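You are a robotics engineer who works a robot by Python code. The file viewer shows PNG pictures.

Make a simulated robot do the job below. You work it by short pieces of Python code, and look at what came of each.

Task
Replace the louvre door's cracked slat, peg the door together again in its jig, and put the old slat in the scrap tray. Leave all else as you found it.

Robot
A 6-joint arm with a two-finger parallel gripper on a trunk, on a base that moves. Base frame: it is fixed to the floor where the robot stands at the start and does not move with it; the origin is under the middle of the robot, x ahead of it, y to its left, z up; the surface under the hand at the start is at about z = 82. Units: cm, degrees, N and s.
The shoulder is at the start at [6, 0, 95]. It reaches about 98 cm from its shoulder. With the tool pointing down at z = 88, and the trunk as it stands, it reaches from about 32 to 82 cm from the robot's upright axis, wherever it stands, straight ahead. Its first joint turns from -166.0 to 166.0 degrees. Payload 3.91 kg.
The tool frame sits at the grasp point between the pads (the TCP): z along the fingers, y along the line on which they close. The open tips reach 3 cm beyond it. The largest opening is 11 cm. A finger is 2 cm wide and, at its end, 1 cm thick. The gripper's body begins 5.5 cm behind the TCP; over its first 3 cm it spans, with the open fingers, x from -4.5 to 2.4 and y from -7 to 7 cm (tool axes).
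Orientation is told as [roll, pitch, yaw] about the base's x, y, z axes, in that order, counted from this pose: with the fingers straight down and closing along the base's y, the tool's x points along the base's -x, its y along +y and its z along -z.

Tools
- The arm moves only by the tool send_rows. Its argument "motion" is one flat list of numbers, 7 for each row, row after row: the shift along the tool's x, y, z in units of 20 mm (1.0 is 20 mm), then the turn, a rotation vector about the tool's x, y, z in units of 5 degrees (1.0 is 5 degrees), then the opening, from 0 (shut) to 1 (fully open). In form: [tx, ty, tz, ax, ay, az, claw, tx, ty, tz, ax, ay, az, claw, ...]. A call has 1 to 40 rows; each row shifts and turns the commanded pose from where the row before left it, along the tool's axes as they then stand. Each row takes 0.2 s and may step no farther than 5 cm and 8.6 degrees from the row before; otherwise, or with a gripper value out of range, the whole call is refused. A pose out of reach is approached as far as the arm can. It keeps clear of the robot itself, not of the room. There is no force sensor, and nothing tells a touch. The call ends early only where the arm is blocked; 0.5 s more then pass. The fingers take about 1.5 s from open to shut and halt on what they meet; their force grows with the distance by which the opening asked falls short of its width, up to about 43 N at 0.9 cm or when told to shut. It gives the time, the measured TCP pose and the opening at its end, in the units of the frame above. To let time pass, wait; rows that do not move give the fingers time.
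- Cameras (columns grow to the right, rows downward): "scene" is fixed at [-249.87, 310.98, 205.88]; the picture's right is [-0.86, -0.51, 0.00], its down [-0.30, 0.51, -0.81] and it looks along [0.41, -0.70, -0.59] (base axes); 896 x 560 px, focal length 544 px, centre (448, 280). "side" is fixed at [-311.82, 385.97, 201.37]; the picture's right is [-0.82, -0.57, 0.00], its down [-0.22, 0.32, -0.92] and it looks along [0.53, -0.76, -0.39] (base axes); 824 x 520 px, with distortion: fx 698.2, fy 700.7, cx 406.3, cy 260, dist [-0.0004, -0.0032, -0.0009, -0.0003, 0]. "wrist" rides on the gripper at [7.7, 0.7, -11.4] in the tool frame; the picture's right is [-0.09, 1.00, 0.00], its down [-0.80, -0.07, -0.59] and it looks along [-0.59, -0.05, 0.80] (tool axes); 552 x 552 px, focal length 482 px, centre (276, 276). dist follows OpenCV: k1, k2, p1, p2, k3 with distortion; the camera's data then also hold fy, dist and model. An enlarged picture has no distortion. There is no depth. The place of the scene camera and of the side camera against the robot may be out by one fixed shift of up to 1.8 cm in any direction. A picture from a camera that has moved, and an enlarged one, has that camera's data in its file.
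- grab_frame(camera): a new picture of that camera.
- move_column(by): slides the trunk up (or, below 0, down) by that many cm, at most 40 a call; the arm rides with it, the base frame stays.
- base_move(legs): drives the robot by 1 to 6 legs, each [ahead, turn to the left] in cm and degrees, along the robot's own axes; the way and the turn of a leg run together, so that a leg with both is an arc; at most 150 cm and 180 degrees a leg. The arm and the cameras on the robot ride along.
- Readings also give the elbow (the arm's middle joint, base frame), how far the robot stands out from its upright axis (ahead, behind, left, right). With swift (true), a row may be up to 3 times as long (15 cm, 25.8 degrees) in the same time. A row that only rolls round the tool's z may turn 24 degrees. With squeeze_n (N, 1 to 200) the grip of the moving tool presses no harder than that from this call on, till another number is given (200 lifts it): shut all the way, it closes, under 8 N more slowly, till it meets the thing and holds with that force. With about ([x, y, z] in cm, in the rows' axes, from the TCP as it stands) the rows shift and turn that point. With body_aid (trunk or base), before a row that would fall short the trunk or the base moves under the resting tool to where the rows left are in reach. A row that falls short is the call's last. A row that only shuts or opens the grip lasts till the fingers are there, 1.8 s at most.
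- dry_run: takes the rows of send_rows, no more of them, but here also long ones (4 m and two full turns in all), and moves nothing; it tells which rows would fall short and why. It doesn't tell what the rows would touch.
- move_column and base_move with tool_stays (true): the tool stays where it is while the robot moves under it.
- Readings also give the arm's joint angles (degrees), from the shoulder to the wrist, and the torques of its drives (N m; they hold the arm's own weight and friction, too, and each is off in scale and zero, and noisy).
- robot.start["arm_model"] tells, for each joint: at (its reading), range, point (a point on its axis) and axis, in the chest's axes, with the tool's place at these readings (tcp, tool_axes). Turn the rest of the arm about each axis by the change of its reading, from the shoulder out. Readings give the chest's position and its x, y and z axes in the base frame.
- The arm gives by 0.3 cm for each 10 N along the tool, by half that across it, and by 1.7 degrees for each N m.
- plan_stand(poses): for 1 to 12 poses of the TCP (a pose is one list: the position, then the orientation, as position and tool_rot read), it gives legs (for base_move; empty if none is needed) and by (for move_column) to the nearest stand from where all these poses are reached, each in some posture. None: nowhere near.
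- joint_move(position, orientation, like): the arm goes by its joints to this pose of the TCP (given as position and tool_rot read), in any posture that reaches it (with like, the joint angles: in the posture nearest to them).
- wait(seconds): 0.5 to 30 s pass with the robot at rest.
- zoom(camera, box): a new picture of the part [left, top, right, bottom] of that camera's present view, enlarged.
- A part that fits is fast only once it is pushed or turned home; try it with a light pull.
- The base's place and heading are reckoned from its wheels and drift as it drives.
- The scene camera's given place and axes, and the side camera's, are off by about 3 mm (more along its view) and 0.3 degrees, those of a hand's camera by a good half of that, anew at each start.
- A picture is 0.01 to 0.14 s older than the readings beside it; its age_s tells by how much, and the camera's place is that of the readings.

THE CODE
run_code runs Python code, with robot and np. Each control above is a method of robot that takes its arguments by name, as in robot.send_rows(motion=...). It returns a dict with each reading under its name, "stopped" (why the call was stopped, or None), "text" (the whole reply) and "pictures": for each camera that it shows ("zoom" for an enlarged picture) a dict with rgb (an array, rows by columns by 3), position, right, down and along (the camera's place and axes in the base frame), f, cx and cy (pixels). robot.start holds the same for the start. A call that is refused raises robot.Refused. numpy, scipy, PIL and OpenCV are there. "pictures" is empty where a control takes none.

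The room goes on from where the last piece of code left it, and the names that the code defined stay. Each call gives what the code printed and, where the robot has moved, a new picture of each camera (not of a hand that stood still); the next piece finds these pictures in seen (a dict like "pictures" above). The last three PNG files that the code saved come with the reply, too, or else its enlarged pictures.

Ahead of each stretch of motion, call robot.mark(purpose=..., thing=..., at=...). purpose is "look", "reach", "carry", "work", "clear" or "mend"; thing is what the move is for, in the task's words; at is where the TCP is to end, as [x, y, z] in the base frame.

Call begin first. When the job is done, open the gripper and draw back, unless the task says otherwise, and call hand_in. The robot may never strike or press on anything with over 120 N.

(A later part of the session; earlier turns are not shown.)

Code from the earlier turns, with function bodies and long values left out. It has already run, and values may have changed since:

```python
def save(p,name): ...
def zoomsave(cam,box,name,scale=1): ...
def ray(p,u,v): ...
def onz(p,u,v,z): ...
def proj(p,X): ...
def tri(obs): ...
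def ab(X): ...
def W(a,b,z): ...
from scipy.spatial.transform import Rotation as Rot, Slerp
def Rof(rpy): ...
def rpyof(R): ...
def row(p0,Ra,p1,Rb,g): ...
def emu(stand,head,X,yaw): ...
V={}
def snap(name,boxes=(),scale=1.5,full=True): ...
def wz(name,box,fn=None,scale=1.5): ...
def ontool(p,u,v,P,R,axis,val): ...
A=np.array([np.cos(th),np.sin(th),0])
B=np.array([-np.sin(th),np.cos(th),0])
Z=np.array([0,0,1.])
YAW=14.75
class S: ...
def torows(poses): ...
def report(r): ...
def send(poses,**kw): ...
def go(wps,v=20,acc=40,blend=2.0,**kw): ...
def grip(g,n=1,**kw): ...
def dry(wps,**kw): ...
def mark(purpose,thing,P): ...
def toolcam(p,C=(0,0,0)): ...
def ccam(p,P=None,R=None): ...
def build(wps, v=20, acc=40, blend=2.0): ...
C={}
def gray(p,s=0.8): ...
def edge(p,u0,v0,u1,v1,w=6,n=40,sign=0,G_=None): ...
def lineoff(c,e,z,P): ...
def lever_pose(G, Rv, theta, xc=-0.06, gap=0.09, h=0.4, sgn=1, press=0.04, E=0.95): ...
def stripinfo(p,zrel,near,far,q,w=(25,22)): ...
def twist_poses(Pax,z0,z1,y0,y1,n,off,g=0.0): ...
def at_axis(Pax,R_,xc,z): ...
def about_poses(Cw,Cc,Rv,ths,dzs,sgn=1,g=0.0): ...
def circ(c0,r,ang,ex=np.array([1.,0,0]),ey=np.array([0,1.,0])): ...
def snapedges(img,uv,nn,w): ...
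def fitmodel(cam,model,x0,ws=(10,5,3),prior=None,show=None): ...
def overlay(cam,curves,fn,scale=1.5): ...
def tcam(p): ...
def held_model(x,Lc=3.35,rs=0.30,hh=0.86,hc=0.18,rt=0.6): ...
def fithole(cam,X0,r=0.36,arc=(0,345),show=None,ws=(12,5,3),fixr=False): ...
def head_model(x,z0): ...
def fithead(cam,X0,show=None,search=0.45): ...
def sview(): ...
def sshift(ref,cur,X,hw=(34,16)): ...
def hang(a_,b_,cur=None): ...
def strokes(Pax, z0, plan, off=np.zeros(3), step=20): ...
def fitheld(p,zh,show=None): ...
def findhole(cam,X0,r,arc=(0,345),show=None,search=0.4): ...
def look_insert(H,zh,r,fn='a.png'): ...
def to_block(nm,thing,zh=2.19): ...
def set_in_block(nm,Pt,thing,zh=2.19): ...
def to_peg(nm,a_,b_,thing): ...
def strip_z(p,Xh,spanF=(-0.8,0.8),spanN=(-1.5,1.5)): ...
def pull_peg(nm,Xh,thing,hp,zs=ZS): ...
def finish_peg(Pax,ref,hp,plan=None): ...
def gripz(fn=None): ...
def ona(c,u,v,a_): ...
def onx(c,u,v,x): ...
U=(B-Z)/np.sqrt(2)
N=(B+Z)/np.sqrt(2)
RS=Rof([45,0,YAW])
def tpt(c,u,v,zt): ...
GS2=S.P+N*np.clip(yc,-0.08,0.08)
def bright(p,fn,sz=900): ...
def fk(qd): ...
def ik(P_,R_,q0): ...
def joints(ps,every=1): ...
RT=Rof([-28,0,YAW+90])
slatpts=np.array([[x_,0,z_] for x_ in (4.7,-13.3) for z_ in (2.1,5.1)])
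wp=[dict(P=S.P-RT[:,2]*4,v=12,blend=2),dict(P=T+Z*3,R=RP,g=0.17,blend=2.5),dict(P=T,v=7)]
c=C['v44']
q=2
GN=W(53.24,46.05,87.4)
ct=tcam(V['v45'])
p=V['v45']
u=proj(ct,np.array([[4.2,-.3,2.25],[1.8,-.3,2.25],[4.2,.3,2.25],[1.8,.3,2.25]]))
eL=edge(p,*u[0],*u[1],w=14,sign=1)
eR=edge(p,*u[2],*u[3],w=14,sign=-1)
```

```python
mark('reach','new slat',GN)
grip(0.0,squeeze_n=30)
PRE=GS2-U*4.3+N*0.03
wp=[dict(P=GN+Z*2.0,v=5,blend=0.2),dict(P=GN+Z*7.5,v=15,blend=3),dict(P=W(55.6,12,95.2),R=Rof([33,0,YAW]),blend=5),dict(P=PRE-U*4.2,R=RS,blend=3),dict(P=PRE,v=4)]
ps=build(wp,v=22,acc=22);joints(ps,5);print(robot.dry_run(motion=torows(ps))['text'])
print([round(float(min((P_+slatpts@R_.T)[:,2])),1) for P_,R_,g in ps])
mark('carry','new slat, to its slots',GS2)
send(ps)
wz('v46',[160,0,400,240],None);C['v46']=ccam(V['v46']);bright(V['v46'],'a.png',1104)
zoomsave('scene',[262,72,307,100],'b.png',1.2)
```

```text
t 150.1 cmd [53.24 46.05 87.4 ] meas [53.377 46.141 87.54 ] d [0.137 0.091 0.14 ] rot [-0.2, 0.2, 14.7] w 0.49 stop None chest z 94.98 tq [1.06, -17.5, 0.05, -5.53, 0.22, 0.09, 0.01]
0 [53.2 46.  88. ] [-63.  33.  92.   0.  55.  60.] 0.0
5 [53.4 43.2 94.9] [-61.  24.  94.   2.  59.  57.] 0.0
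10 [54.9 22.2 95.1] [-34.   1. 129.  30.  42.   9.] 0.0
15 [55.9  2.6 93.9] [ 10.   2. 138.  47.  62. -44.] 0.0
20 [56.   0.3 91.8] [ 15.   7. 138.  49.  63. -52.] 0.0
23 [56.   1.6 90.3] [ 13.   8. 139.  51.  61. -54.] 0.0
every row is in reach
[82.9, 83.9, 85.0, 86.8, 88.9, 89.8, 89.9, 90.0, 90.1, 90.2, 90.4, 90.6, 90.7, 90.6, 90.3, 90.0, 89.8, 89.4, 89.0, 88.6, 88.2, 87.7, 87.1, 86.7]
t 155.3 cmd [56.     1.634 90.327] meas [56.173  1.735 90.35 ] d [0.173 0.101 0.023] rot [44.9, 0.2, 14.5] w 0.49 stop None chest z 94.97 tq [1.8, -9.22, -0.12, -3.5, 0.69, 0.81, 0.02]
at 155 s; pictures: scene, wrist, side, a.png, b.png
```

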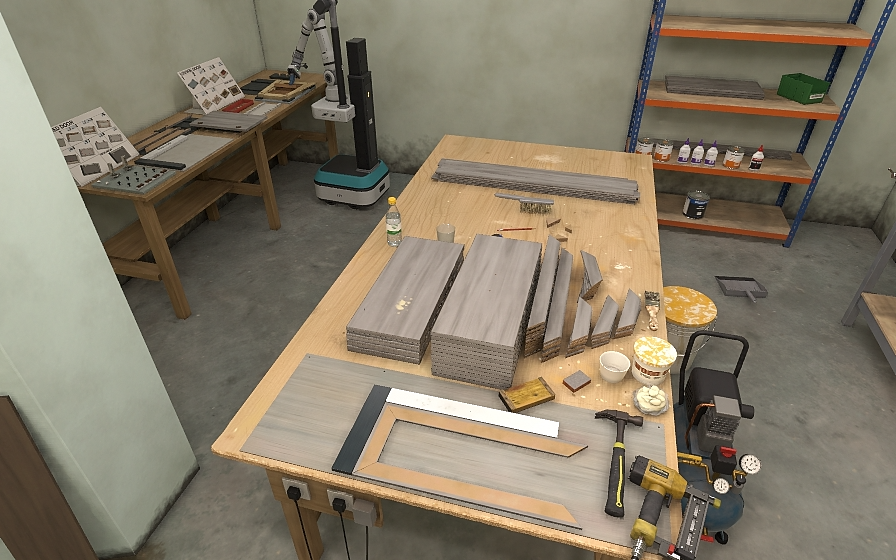

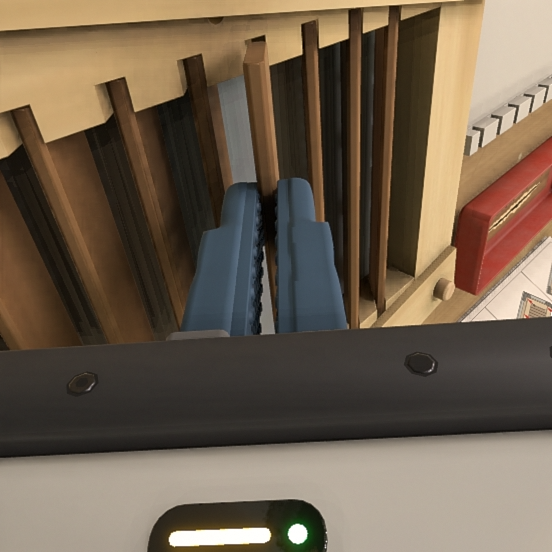

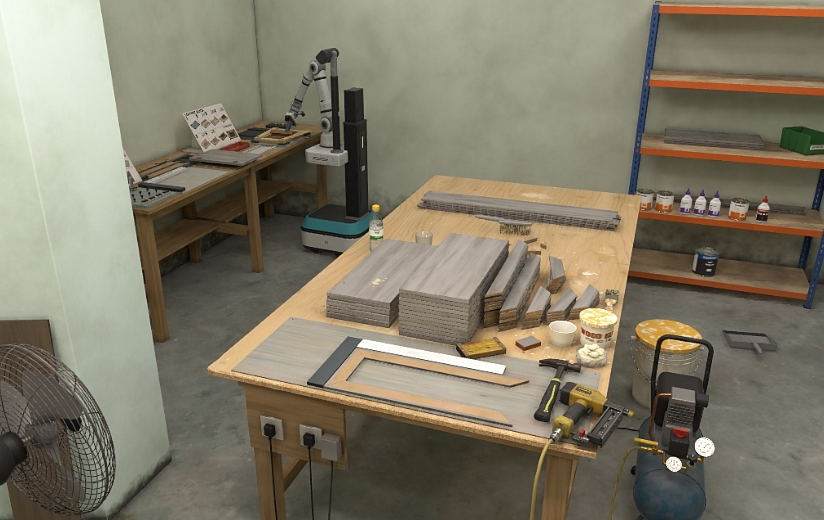

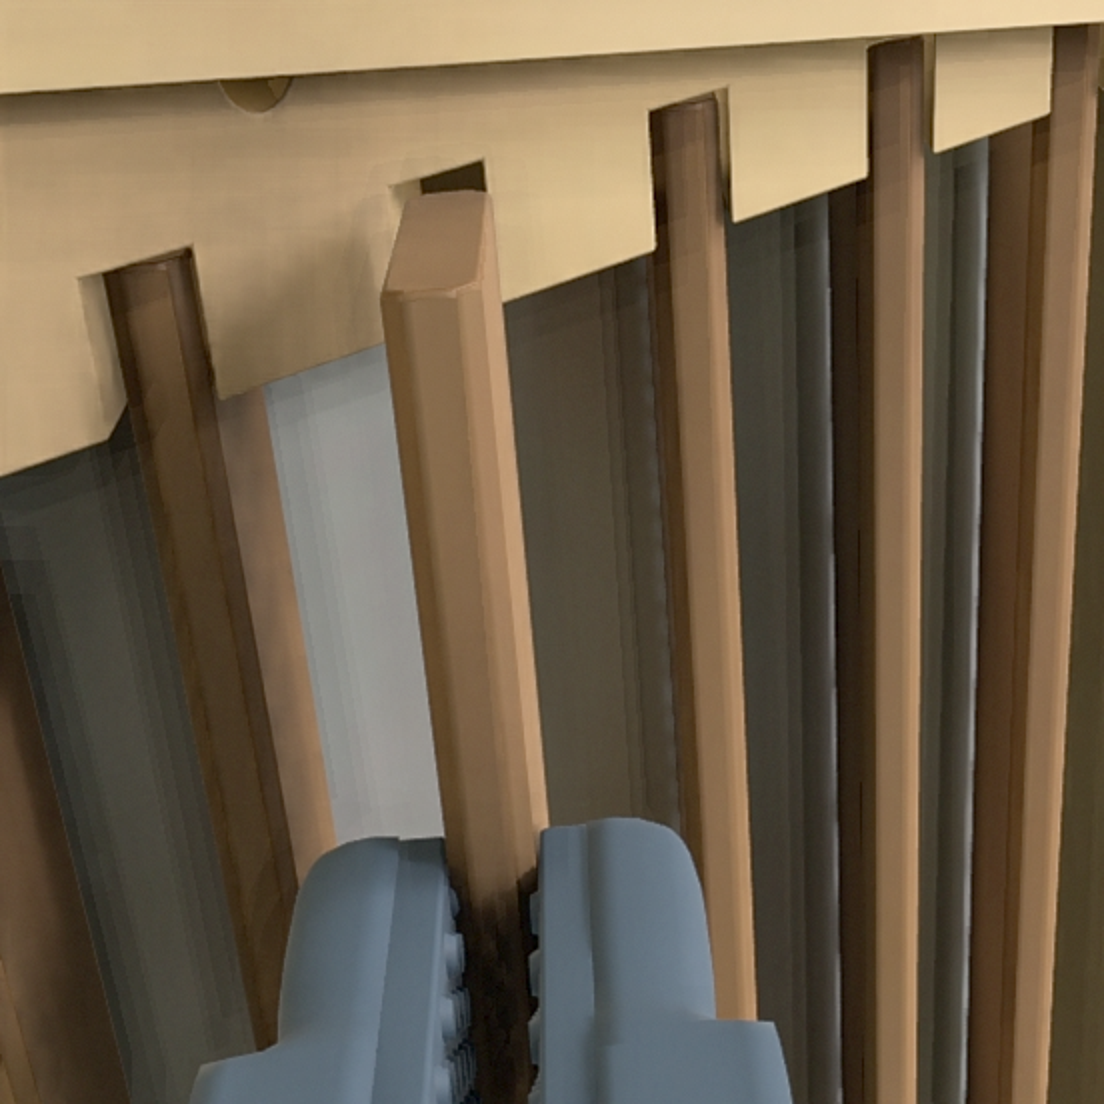

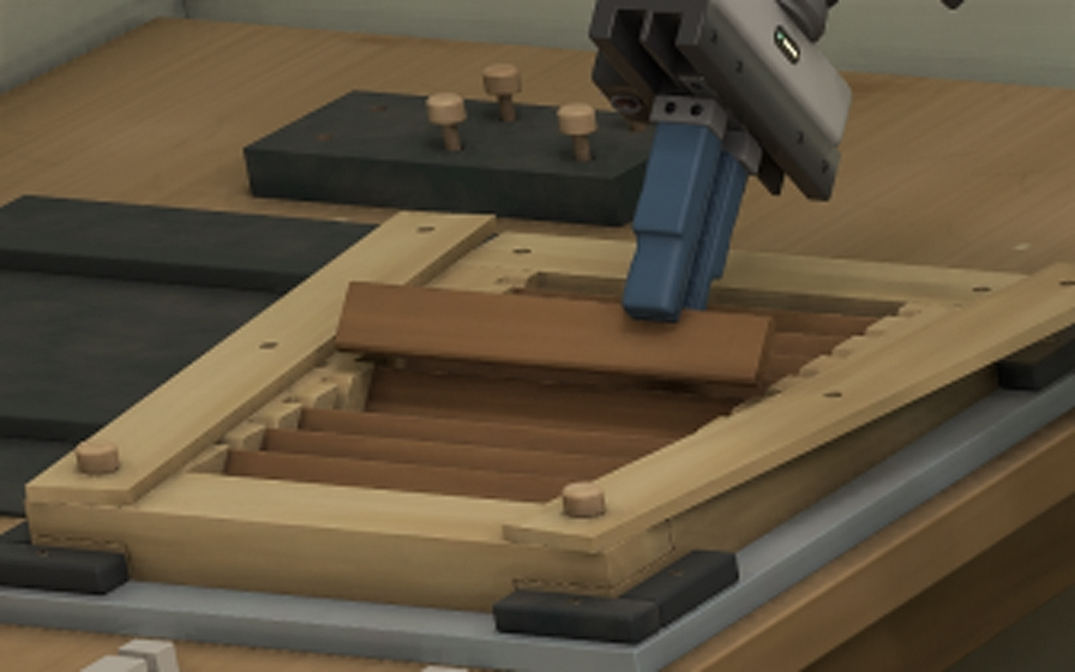

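```python
def slotfit(c,M,q=2):
    # plane height from the slots' pitch
    def pts(z): return {n:onz(c,uv[0]/q,uv[1]/q,z) for n,uv in M.items()}
    pit=lambda z:(pts(z)['m7d']-pts(z)['m5d'])@B/2
    z=85.9+0.2*(pit(85.9)-2.68)/(pit(85.9)-pit(86.1))
    for zz in (z,86.0):
        P_=pts(zz);print('z',round(zz,3),{n:(S.R.T@(X-S.P)).round(3).tolist() for n,X in P_.items() if n[1]=='6'},'row dir',np.degrees(np.arctan2((P_['m7d']-P_['m5d'])@A,(P_['m7d']-P_['m5d'])@B)).round(2))
slotfit(C['v46'],dict(m6c=(388,186),m6d=(485,158),m7c=(649,111),m7d=(728,87),m5c=(78,277),m5d=(192,243),m6b=(504,303)))
ct=tcam(V['v46']);p=V['v46']
print('slat top end',tpt(ct,436/2,293/2,2.1),'lead end',tpt(ct,447/2,193/2,5.0),tpt(ct,407/2,200/2,4.87),tpt(ct,491/2,196/2,4.87))
def ydir(p,seg,zt,w=4,sign=0):
    ct=tcam(p);e=edge(p,*(np.array(seg)/2),w=w,sign=sign);a_,b_=tpt(ct,*e[0],zt),tpt(ct,*e[1],zt)
    return a_.round(3),b_.round(3),round(float(np.degrees(np.arctan2(b_[1]-a_[1],a_[0]-b_[0]))),2),round(e[2],2)
print('held L',ydir(p,(386,350,441,820),2.25,sign=-1));print('held R',ydir(p,(506,320,548,810),4.87,sign=-1))
print('s7 R',ydir(p,(730,250,755,1000),8.4,sign=-1));print('s8 R',ydir(p,(926,200,915,1090),10.3,sign=-1));print('s8 L',ydir(p,(872,220,878,1090),10.3,sign=1))
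p=V['v42']
print('old L',ydir(p,(386,350,441,820),2.25,sign=-1));print('old s7 R',ydir(p,(720,250,745,1000),7.9,sign=-1));print('s8 R',ydir(p,(919,200,906,1090),9.8,sign=-1))
```

```text
z 85.993 {'m6c': [4.611, -0.426, 5.703], 'm6d': [4.612, 0.245, 6.373], 'm6b': [3.611, 0.285, 6.414]} row dir -0.19
z 86.0 {'m6c': [4.613, -0.425, 5.694], 'm6d': [4.614, 0.245, 6.363], 'm6b': [3.614, 0.285, 6.404]} row dir -0.19
slat top end [4.682 0.048 2.1  ] lead end [4.659 0.017 5.   ] [ 4.664 -0.247  4.87 ] [4.639 0.314 4.87 ]
held L (array([ 4.367, -0.276,  2.25 ]), array([ 1.407, -0.295,  2.25 ]), -0.37, 2.67)
held R (array([3.851, 0.381, 4.87 ]), array([0.209, 0.26 , 4.87 ]), -1.89, 1.17)
s7 R (array([3.403, 2.096, 8.4  ]), array([-3.67 ,  2.044,  8.4  ]), -0.42, 1.51)
s8 R (array([ 3.258,  3.936, 10.3  ]), array([-6.096,  3.934, 10.3  ]), -0.02, 0.37)
s8 L (array([ 3.132,  3.48 , 10.3  ]), array([-6.061,  3.523, 10.3  ]), 0.27, 0.19)
old L (array([ 4.367, -0.235,  2.25 ]), array([ 1.407, -0.303,  2.25 ]), -1.31, 1.67)
old s7 R (array([3.518, 1.988, 7.9  ]), array([-3.372,  1.896,  7.9  ]), -0.76, 1.48)
s8 R (array([3.364, 3.815, 9.8  ]), array([-5.766,  3.752,  9.8  ]), -0.4, 0.43)
at 155 s; pictures: none, as the robot has not moved
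```

```python
pA=wz('v46b',[215,50,335,170],None);pB=wz('v46c',[205,205,335,335],None)
bright(pB,'b.png',900)
ct=tcam(pA);sh=[]
def ydir2(p,xs,y,zt,w,sign):
    ct=tcam(p);u=proj(ct,np.array([[xs[0],y,zt],[xs[1],y,zt]]));e=edge(p,*u[0],*u[1],w=w,sign=sign,n=60)
    a_,b_=tpt(ct,*e[0],zt),tpt(ct,*e[1],zt);sh.append(np.linspace(e[0],e[1],12))
    return a_.round(3),b_.round(3),round(float(np.degrees(np.arctan2(b_[1]-a_[1],a_[0]-b_[0]))),2),round(e[2],2)
print('L',ydir2(pA,(4.4,1.8),-0.27,2.25,6,0));print('R',ydir2(pA,(3.4,1.0),0.33,4.87,8,0))
print('facet1',ydir2(pA,(4.4,1.8),-0.155,2.1,4,0));print('facet2',ydir2(pA,(4.4,1.8),0.17,2.1,4,0))
overlay(ct,sh,'a.png',1.6)
```

```text
L (array([ 4.4  , -0.287,  2.25 ]), array([ 1.799, -0.291,  2.25 ]), -0.08, 0.09)
R (array([3.4  , 0.321, 4.87 ]), array([1.   , 0.316, 4.87 ]), -0.11, 0.1)
facet1 (array([ 4.4 , -0.16,  2.1 ]), array([ 1.801, -0.132,  2.1  ]), 0.61, 1.07)
facet2 (array([4.4  , 0.153, 2.1  ]), array([1.801, 0.197, 2.1  ]), 0.97, 1.56)
at 155 s; pictures: b.png, a.png
```

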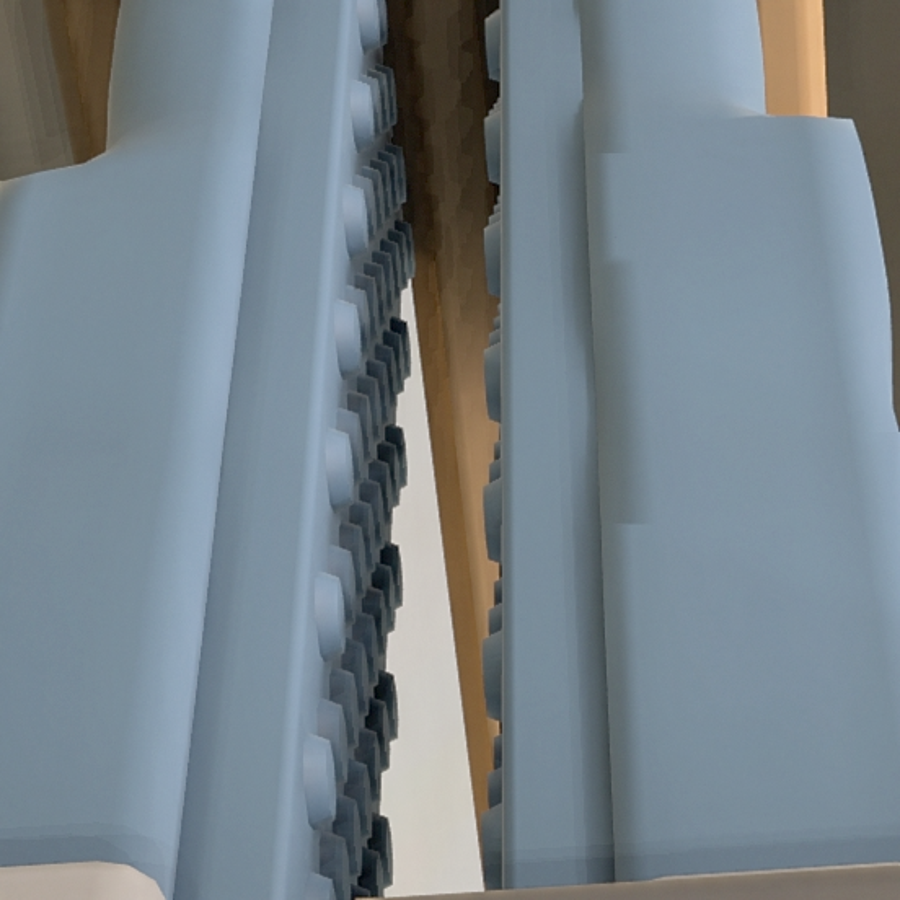

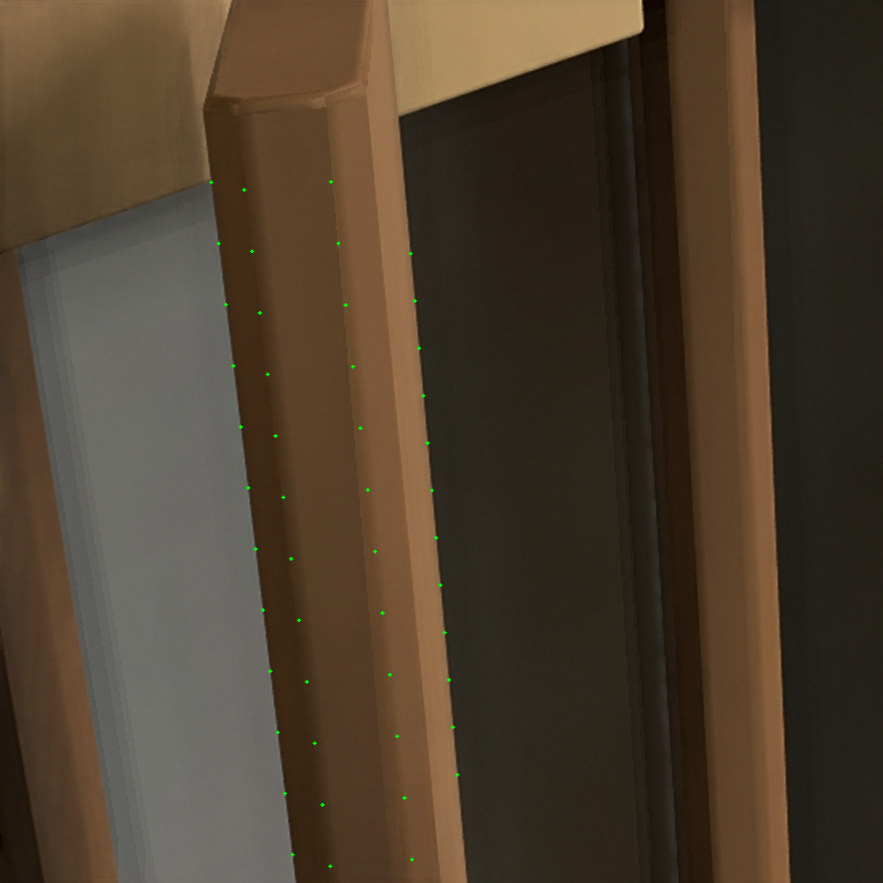

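```python
RS2=RS@Rot.from_euler('z',-0.15,degrees=True).as_matrix()
P1=S.P+A*0.07-N*0.06+U*0.55
mark('carry','new slat, into its slots',GS2)
go([dict(P=P1,R=RS2)],v=1.2)
wz('v47',[195,10,335,150],None);C['v47']=ccam(V['v47']);bright(V['v47'],'a.png',1104)
```

```text
t 156.1 cmd [56.07   1.981 89.895] meas [56.237  1.977 89.99 ] d [ 0.167 -0.003  0.095] rot [44.9, 0.1, 14.5] w 0.49 stop None chest z 94.97 tq [1.13, -8.95, -0.03, -3.49, 0.73, 0.74, 0.01]
at 156 s; pictures: scene, wrist, side, a.png
```

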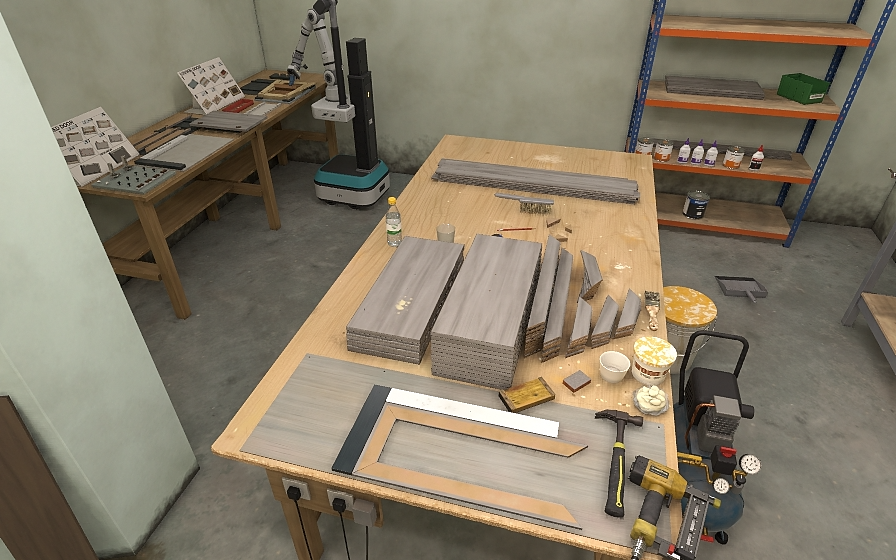

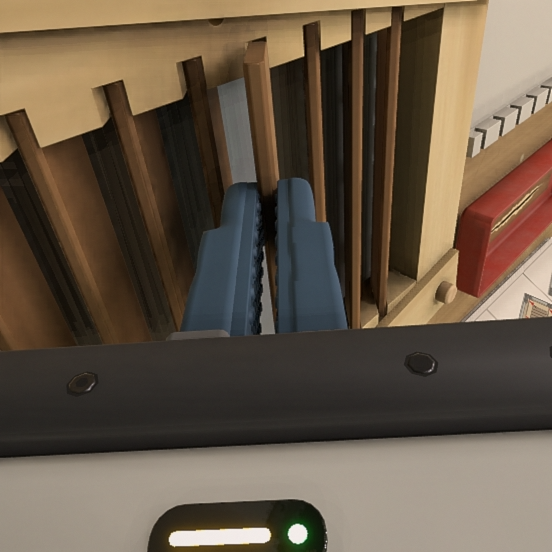

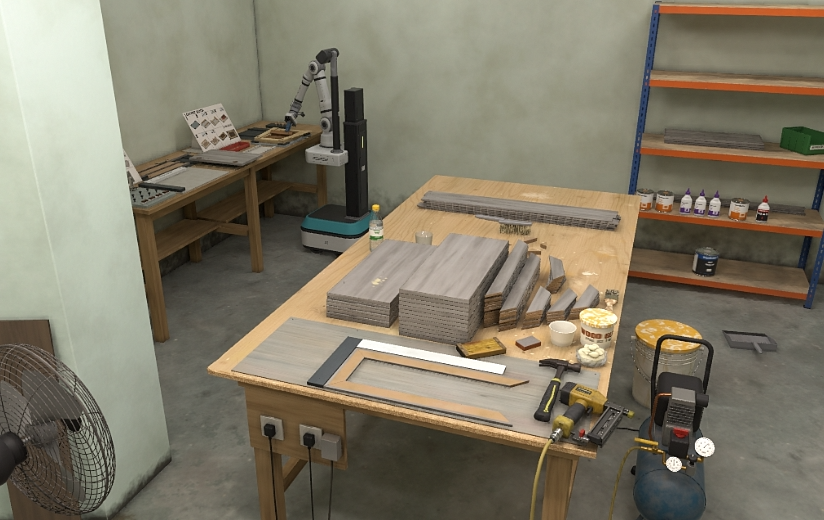

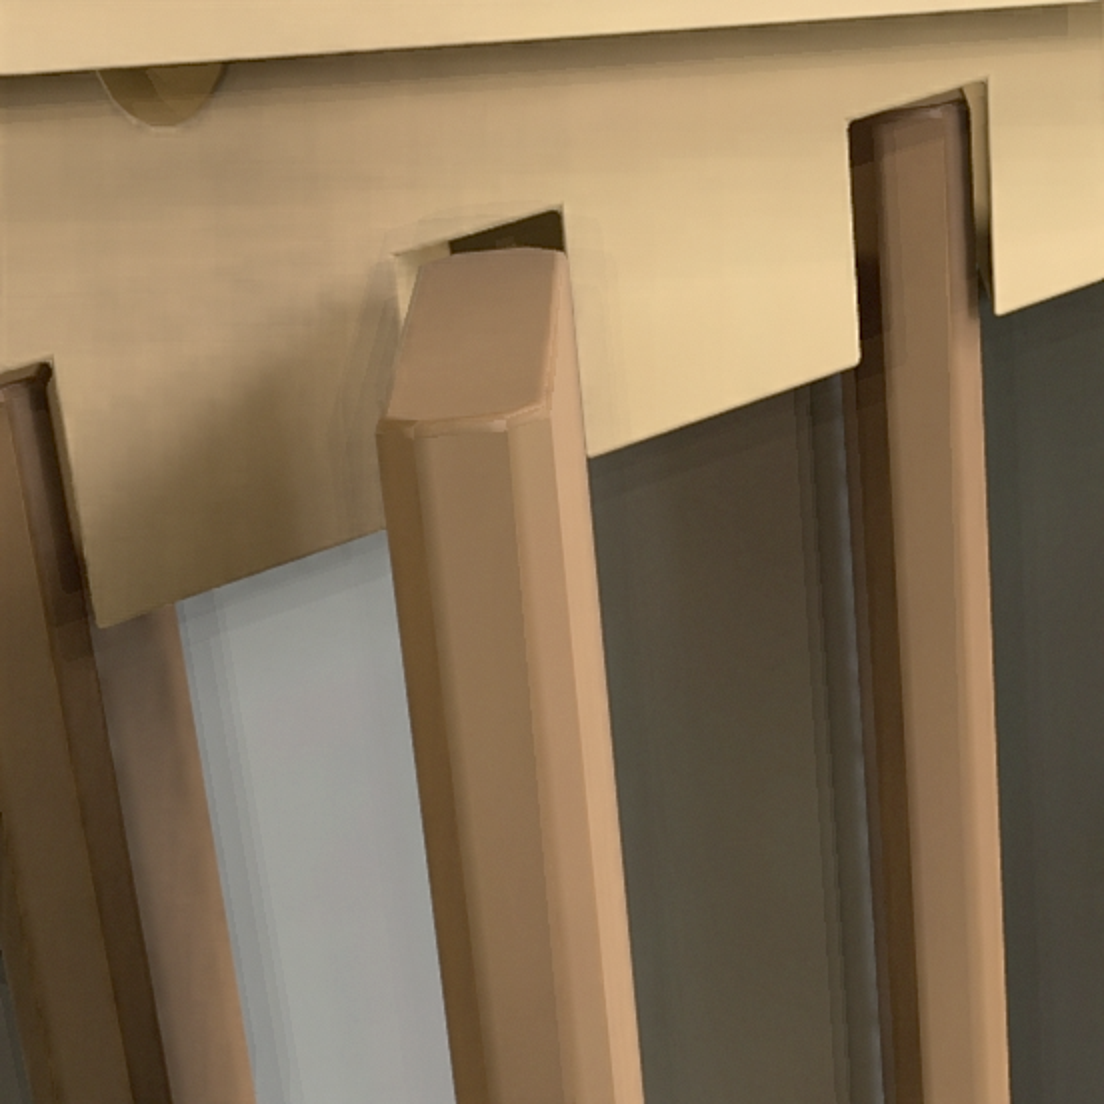

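```python
slotfit(C['v47'],dict(m6c=(393,254),m6d=(564,204),m7d=(988,76),m5d=(52,356)))
ct=tcam(V['v47']);print('lead end',tpt(ct,490/2,249/2,5.0),tpt(ct,420/2,264/2,4.87),tpt(ct,567/2,256/2,4.87))
```

```text
z 85.856 {'m6c': [4.628, -0.387, 5.313], 'm6d': [4.631, 0.288, 5.989]} row dir -0.49
z 86.0 {'m6c': [4.663, -0.373, 5.123], 'm6d': [4.665, 0.295, 5.791]} row dir -0.49
lead end [4.669 0.017 5.   ] [ 4.664 -0.254  4.87 ] [4.642 0.319 4.87 ]
at 156 s; pictures: none, as the robot has not moved
```

```python
P1=S.P+A*0.07-N*0.05
mark('carry','new slat, into its slots',GS2)
go([dict(P=P1+U*0.1,v=0.6),dict(P=P1+U*1.3,v=1.0)],blend=0.02)
wz('v48',[195,10,335,150],None);C['v48']=ccam(V['v48']);bright(V['v48'],'a.png',828)
zoomsave('scene',[262,76,296,97],'b.png',1.2)
```

```text
t 158.1 cmd [56.14   2.864 88.941] meas [56.197  3.043 89.01 ] d [0.057 0.178 0.069] rot [45.1, 0.1, 15.0] w 0.49 stop None chest z 94.97 tq [1.58, -9.14, 0.14, -3.11, 0.78, 0.7, -0.02]
at 158 s; pictures: scene, wrist, side, a.png, b.png
```

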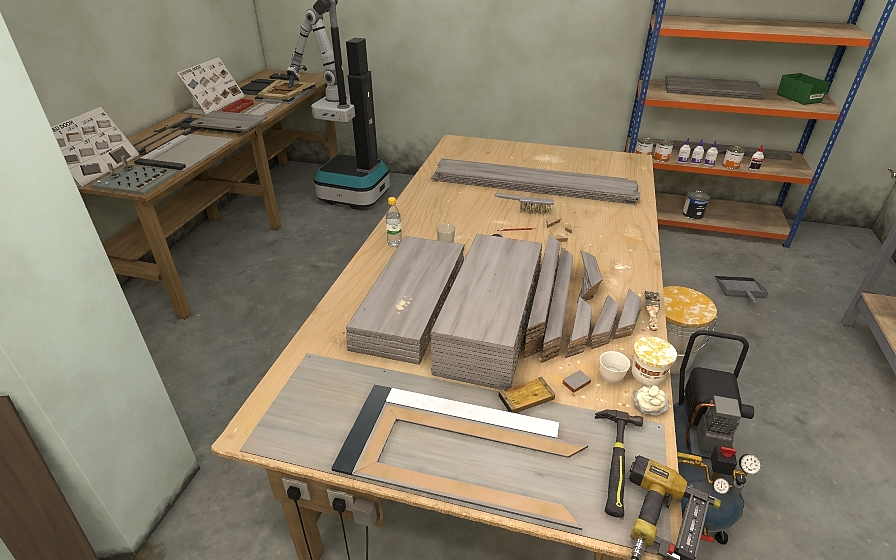

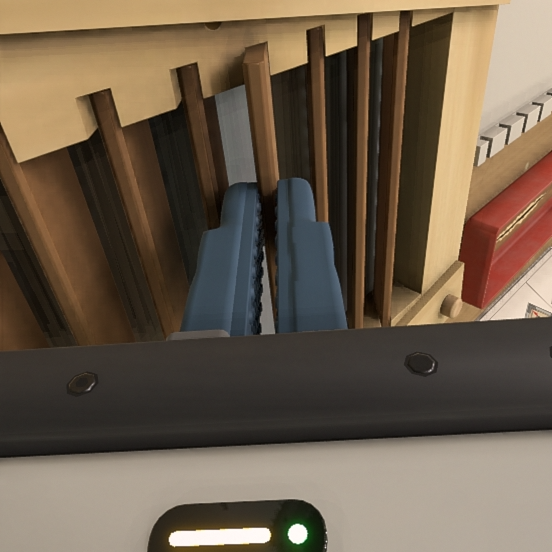

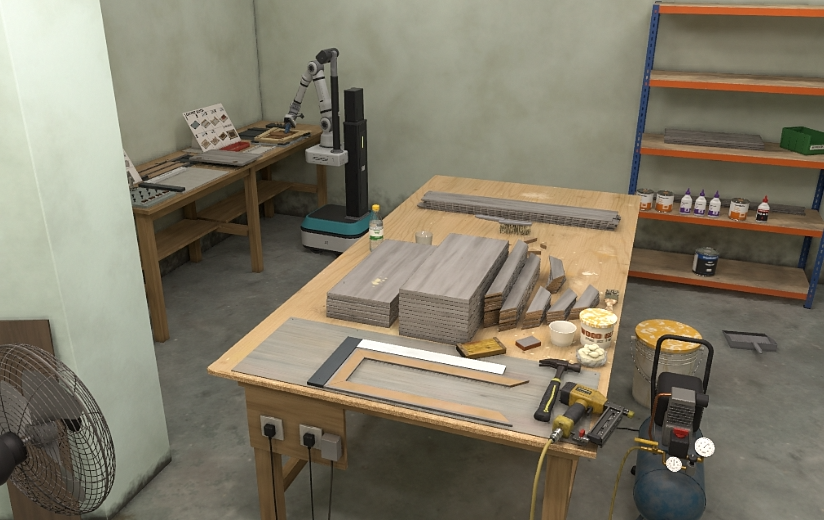

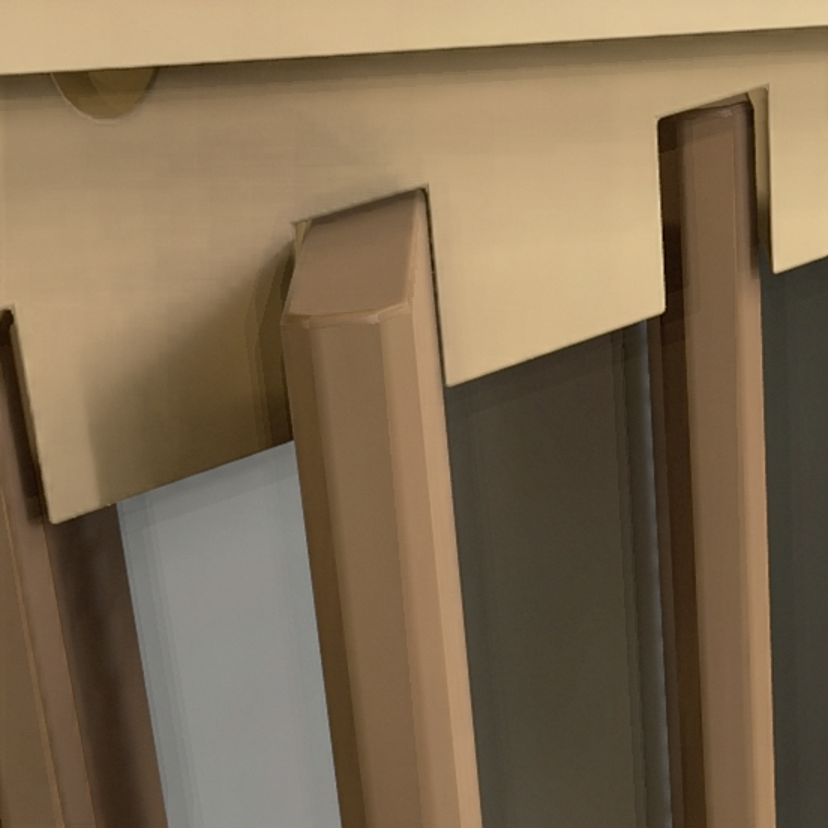

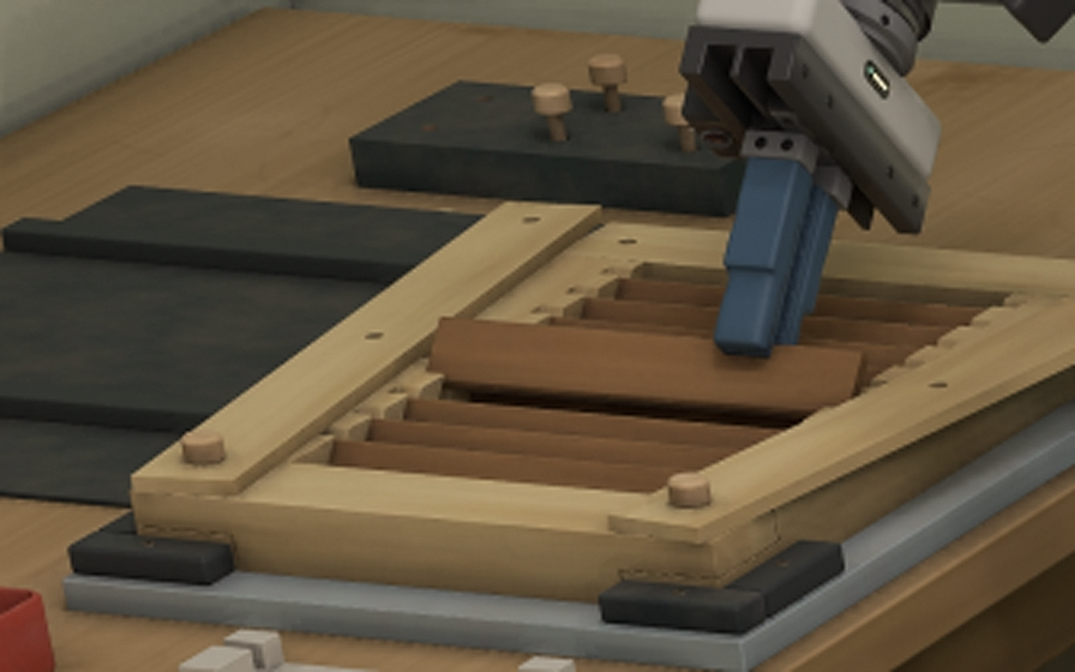

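```python
P2=S.P+U*2.45+N*0.03-A*0.03
mark('carry','new slat, into its slots',P2)
go([dict(P=P2)],v=1.8)
wz('v49',[160,0,400,240],None);C['v49']=ccam(V['v49']);bright(V['v49'],'a.png',1104)
zoomsave('scene',[262,76,296,97],'b.png',1.2)
```

```text
t 160.0 cmd [56.11   4.618 87.229] meas [56.202  4.675 87.23 ] d [0.092 0.057 0.001] rot [45.1, 0.0, 15.0] w 0.49 stop None chest z 94.97 tq [1.38, -8.83, -0.11, -2.64, 0.63, 0.6, 0.01]
at 160 s; pictures: scene, wrist, side, a.png, b.png
```

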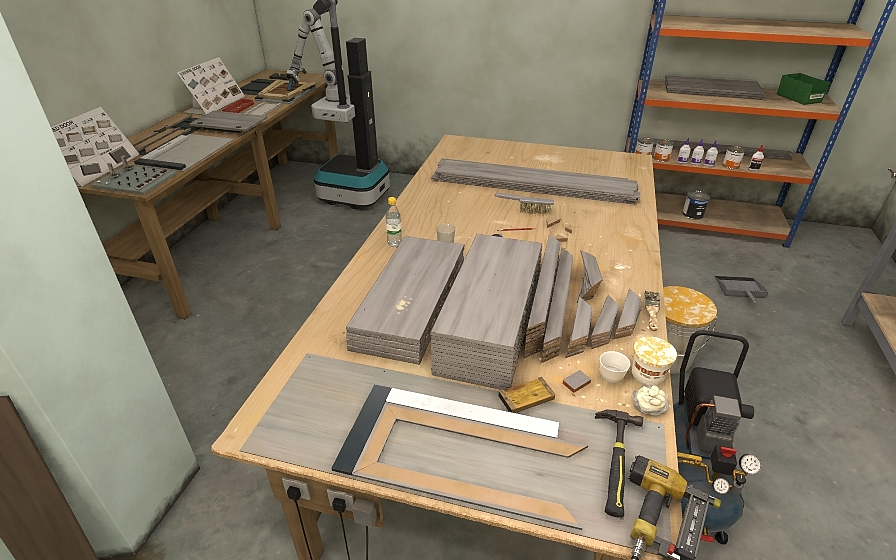

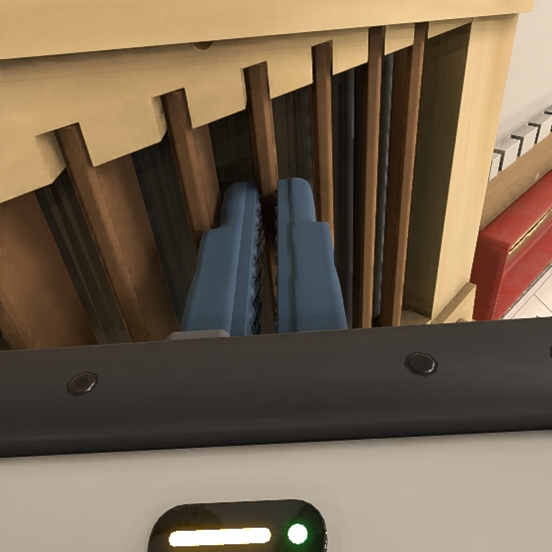

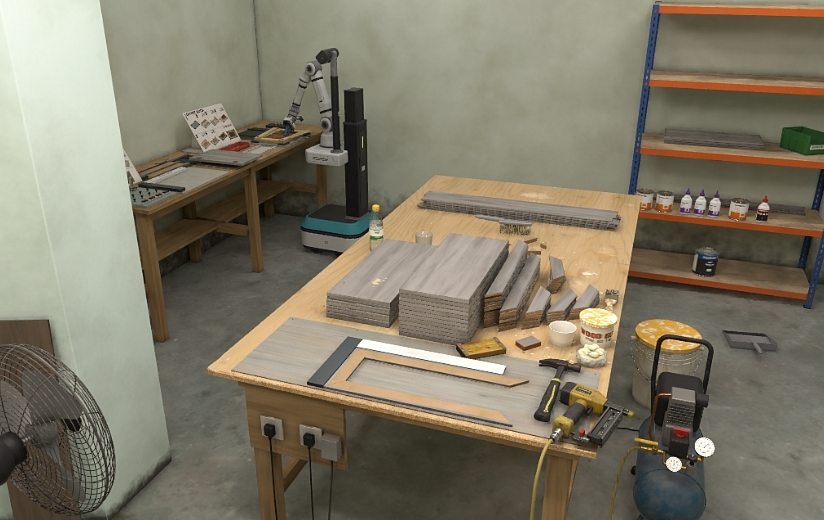

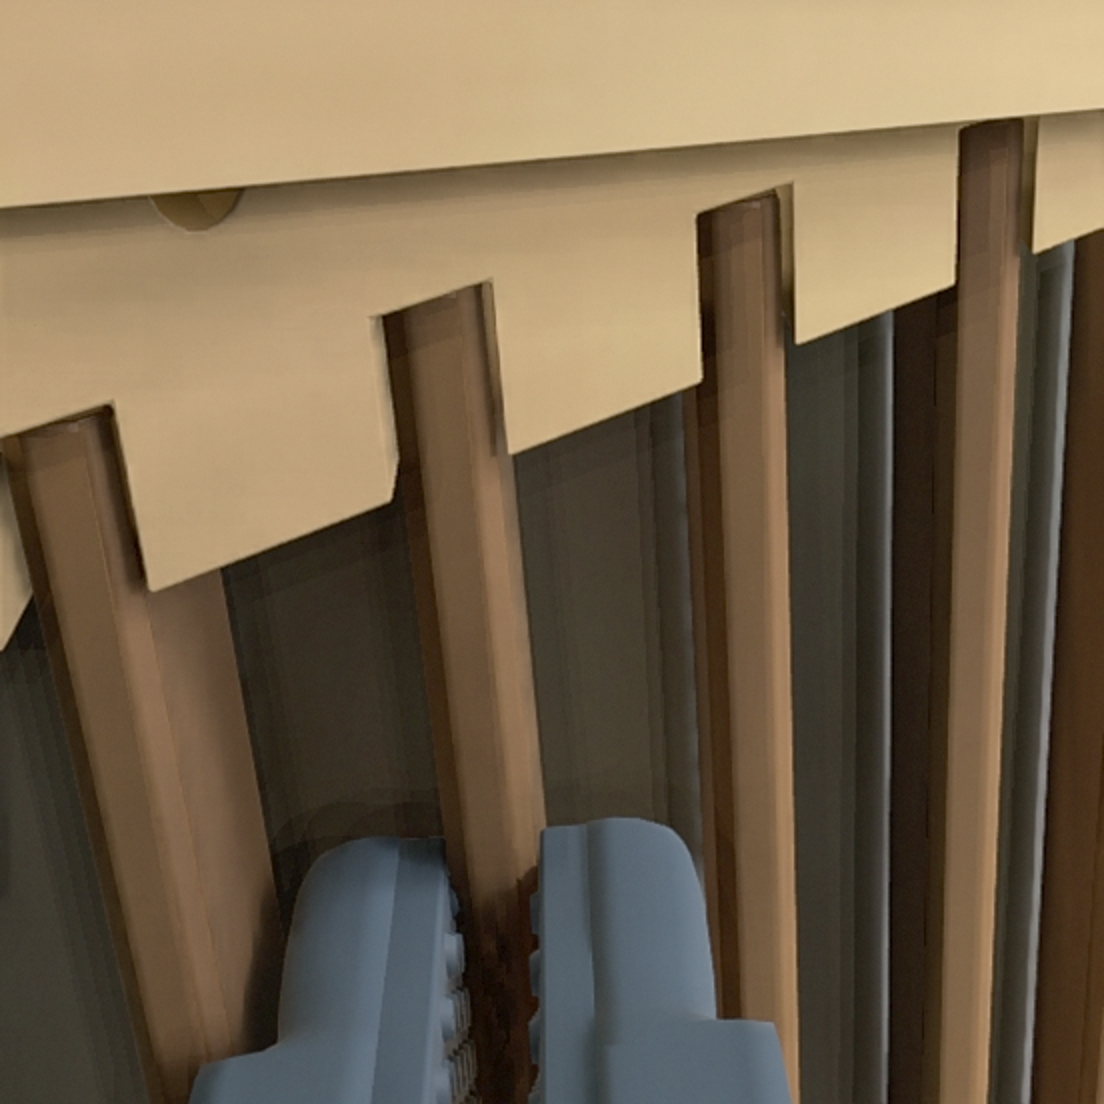

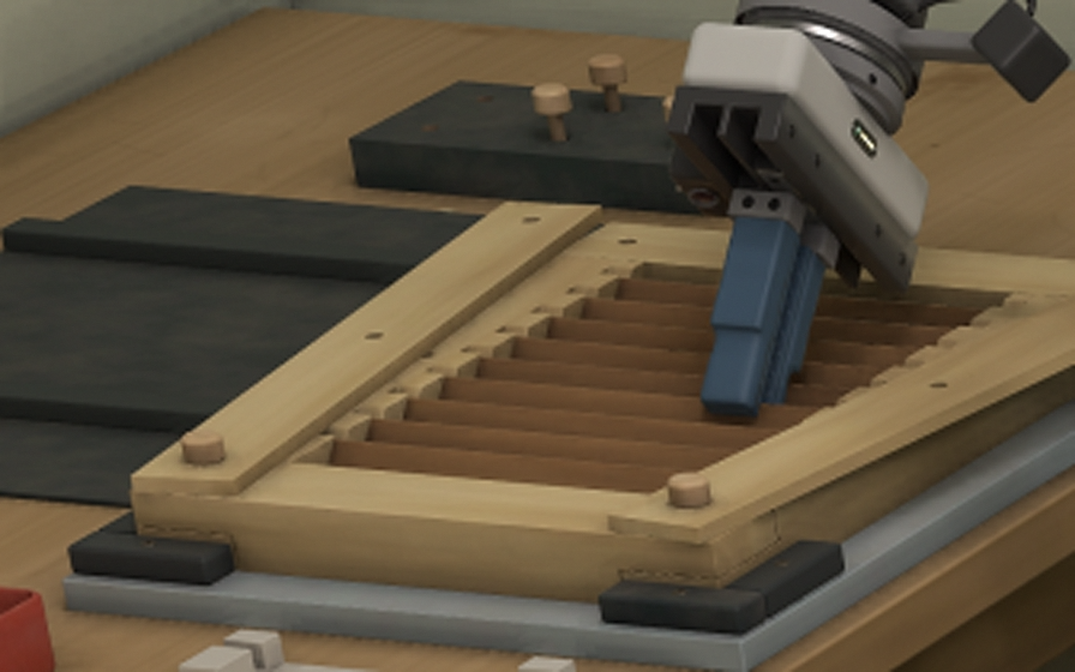

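```python
mark('clear','new slat',S.P-U*4)
grip(1.0/11)
go([dict(P=S.P-U*3.6,v=3)])
wz('v50',[160,0,400,240],None);C['v50']=ccam(V['v50']);bright(V['v50'],'a.png',828)
zoomsave('scene',[262,76,296,97],'b.png',1.2)
RN=Rof([0,24,YAW])
def push_pose(edge_a,b_,R_,xface,zlow=85.85,ztop=86.55):
    low=R_@np.array([xface,0,3.0]);z=zlow-low[2]
    zc=3.0-(ztop-zlow)/abs(R_[2,2]);ct_=R_@np.array([xface,0,zc])
    return W(edge_a-ct_@A,b_,z)
PN0=push_pose(44.1,-7.5,RN,-1);print(ab(PN0))
wp=[dict(P=S.P-U*3+Z*1,v=12,blend=1.5),dict(P=W(50,-4.5,94.5),R=Rof([20,16,YAW]),g=0.0,blend=3),dict(P=PN0+Z*3.5,R=RN,blend=2),dict(P=PN0,v=6)]
ps=build(wp,v=20,acc=22);joints(ps,3);print(robot.dry_run(motion=torows(ps))['text'])
```

```text
t 160.5 cmd [56.11   4.618 87.229] meas [56.202  4.675 87.2  ] d [ 0.092  0.057 -0.029] rot [45.2, 0.1, 14.9] w 0.98 stop None chest z 94.97 tq [1.03, -9.41, -0.13, -3.16, 0.55, 0.72, 0.06]
t 162.3 cmd [56.11   2.073 89.775] meas [56.282  1.955 89.69 ] d [ 0.172 -0.118 -0.085] rot [45.2, 0.1, 14.9] w 0.98 stop None chest z 94.97 tq [1.2, -9.02, -0.1, -3.54, 0.67, 0.77, 0.04]
[44.095 -7.5   88.997]
0 [56.1  1.7 90.3] [ 13.   8. 139.  51.  60. -54.] 0.0
3 [54.8 -1.  93.3] [ 15.   3. 136.  40.  65. -43.] 0.0
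6 [50.5 -4.1 94.3] [ 11.  -3. 136.  19.  68. -23.] 0.0
9 [45.6 -6.8 93. ] [  6.  -6. 140.   2.  68.  -9.] 0.0
12 [44.1 -7.5 90.8] [  4.  -4. 143.  -3.  65.  -5.] 0.0
14 [44.1 -7.5 89. ] [  4.  -1. 145.  -3.  61.  -5.] 0.0
every row is in reach
at 162 s; pictures: scene, wrist, side, a.png, b.png
```

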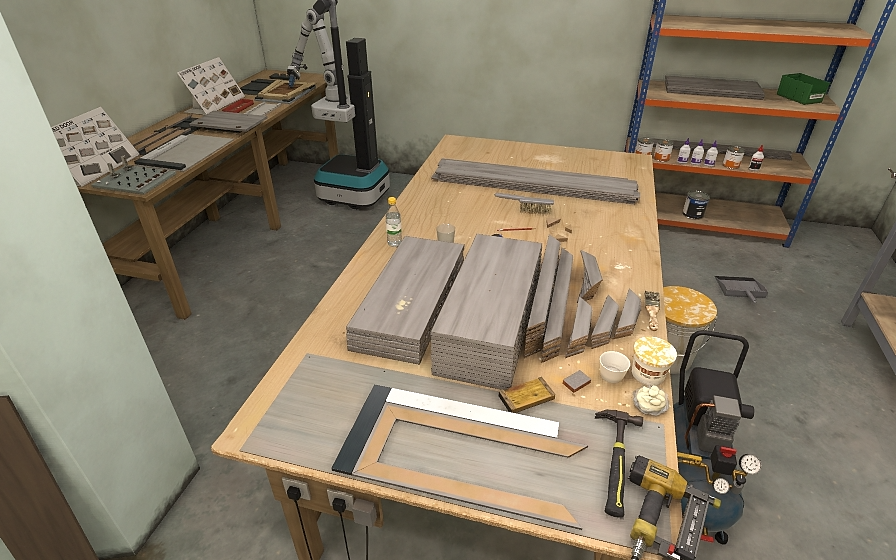

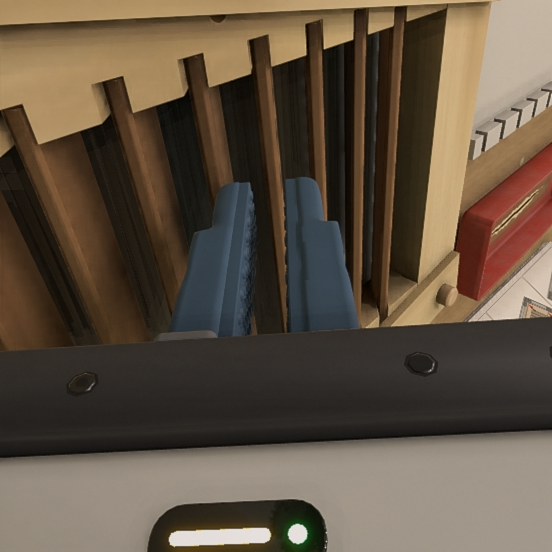

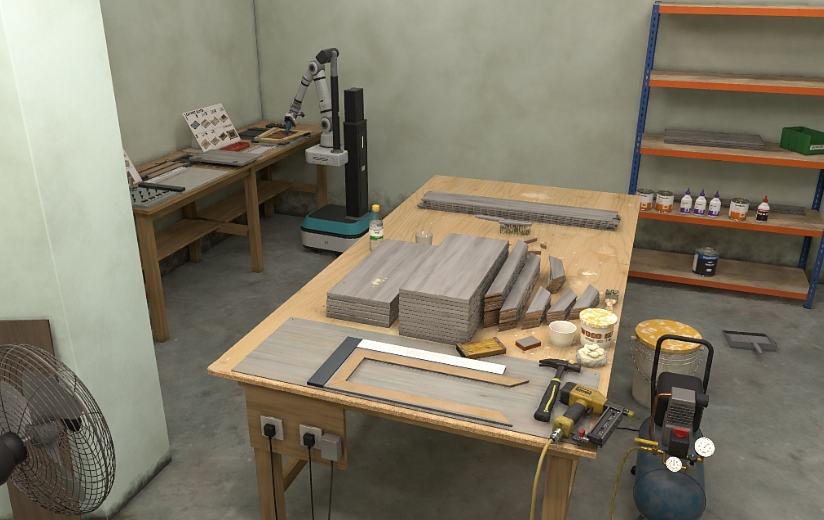

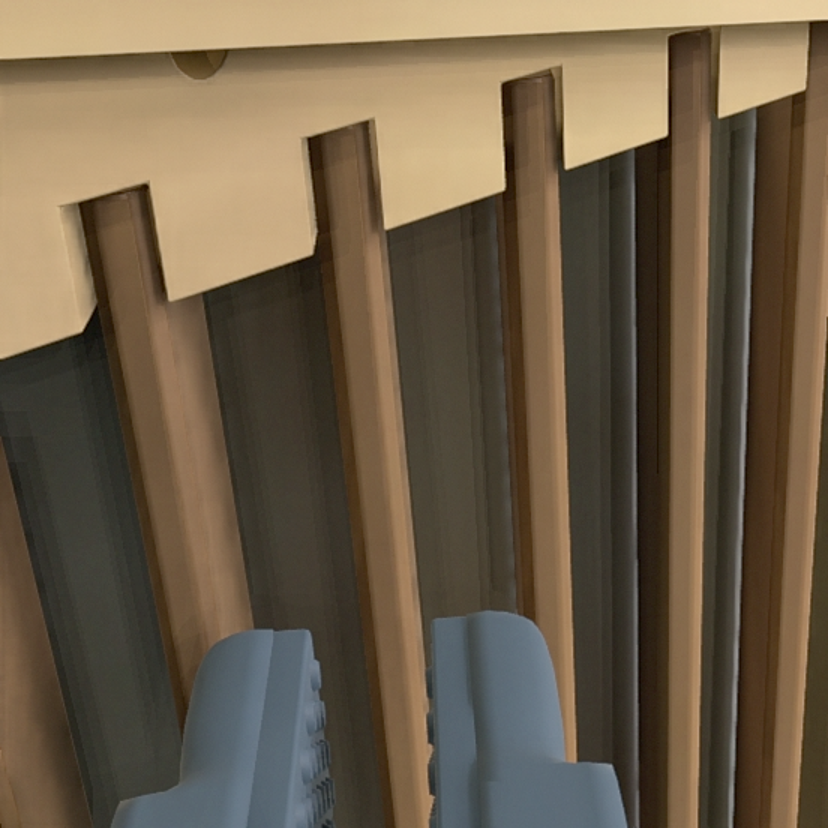

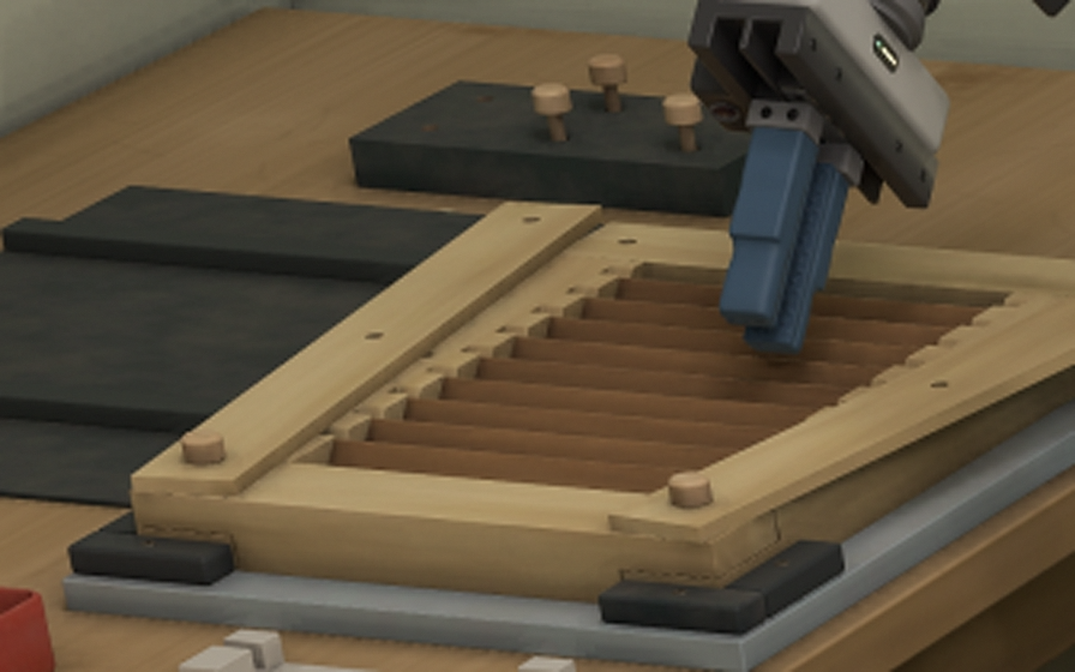

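```python
RN=Rof([0,27,YAW])
PN0=push_pose(44.0,-7.5,RN,-1)
wp=[dict(P=S.P-U*3+Z*1,v=12,blend=1.5),dict(P=W(50,-4.5,94.5),R=Rof([20,18,YAW]),g=0.0,blend=3),dict(P=PN0+Z*3.5,R=RN,blend=2),dict(P=PN0+Z*1.4,v=6)]
mark('reach','near cover strip',PN0)
go(wp,v=20,acc=22)
V['f51']=robot.grab_frame(camera='wrist')['pictures']['wrist'];C['f51']=ccam(V['f51'])
wz('v51',[60,160,290,390],None);C['v51']=ccam(V['v51']);bright(V['v51'],'a.png',1104)
```

```text
t 165.7 cmd [44.114 -7.5   90.377] meas [44.328 -7.472 90.43 ] d [0.214 0.028 0.053] rot [0.3, 27.1, 14.8] w 0.0 stop None chest z 94.97 tq [1.12, -6.37, 0.15, -4.06, 0.22, 0.66, 0.04]
at 166 s; pictures: scene, wrist, side, a.png
```

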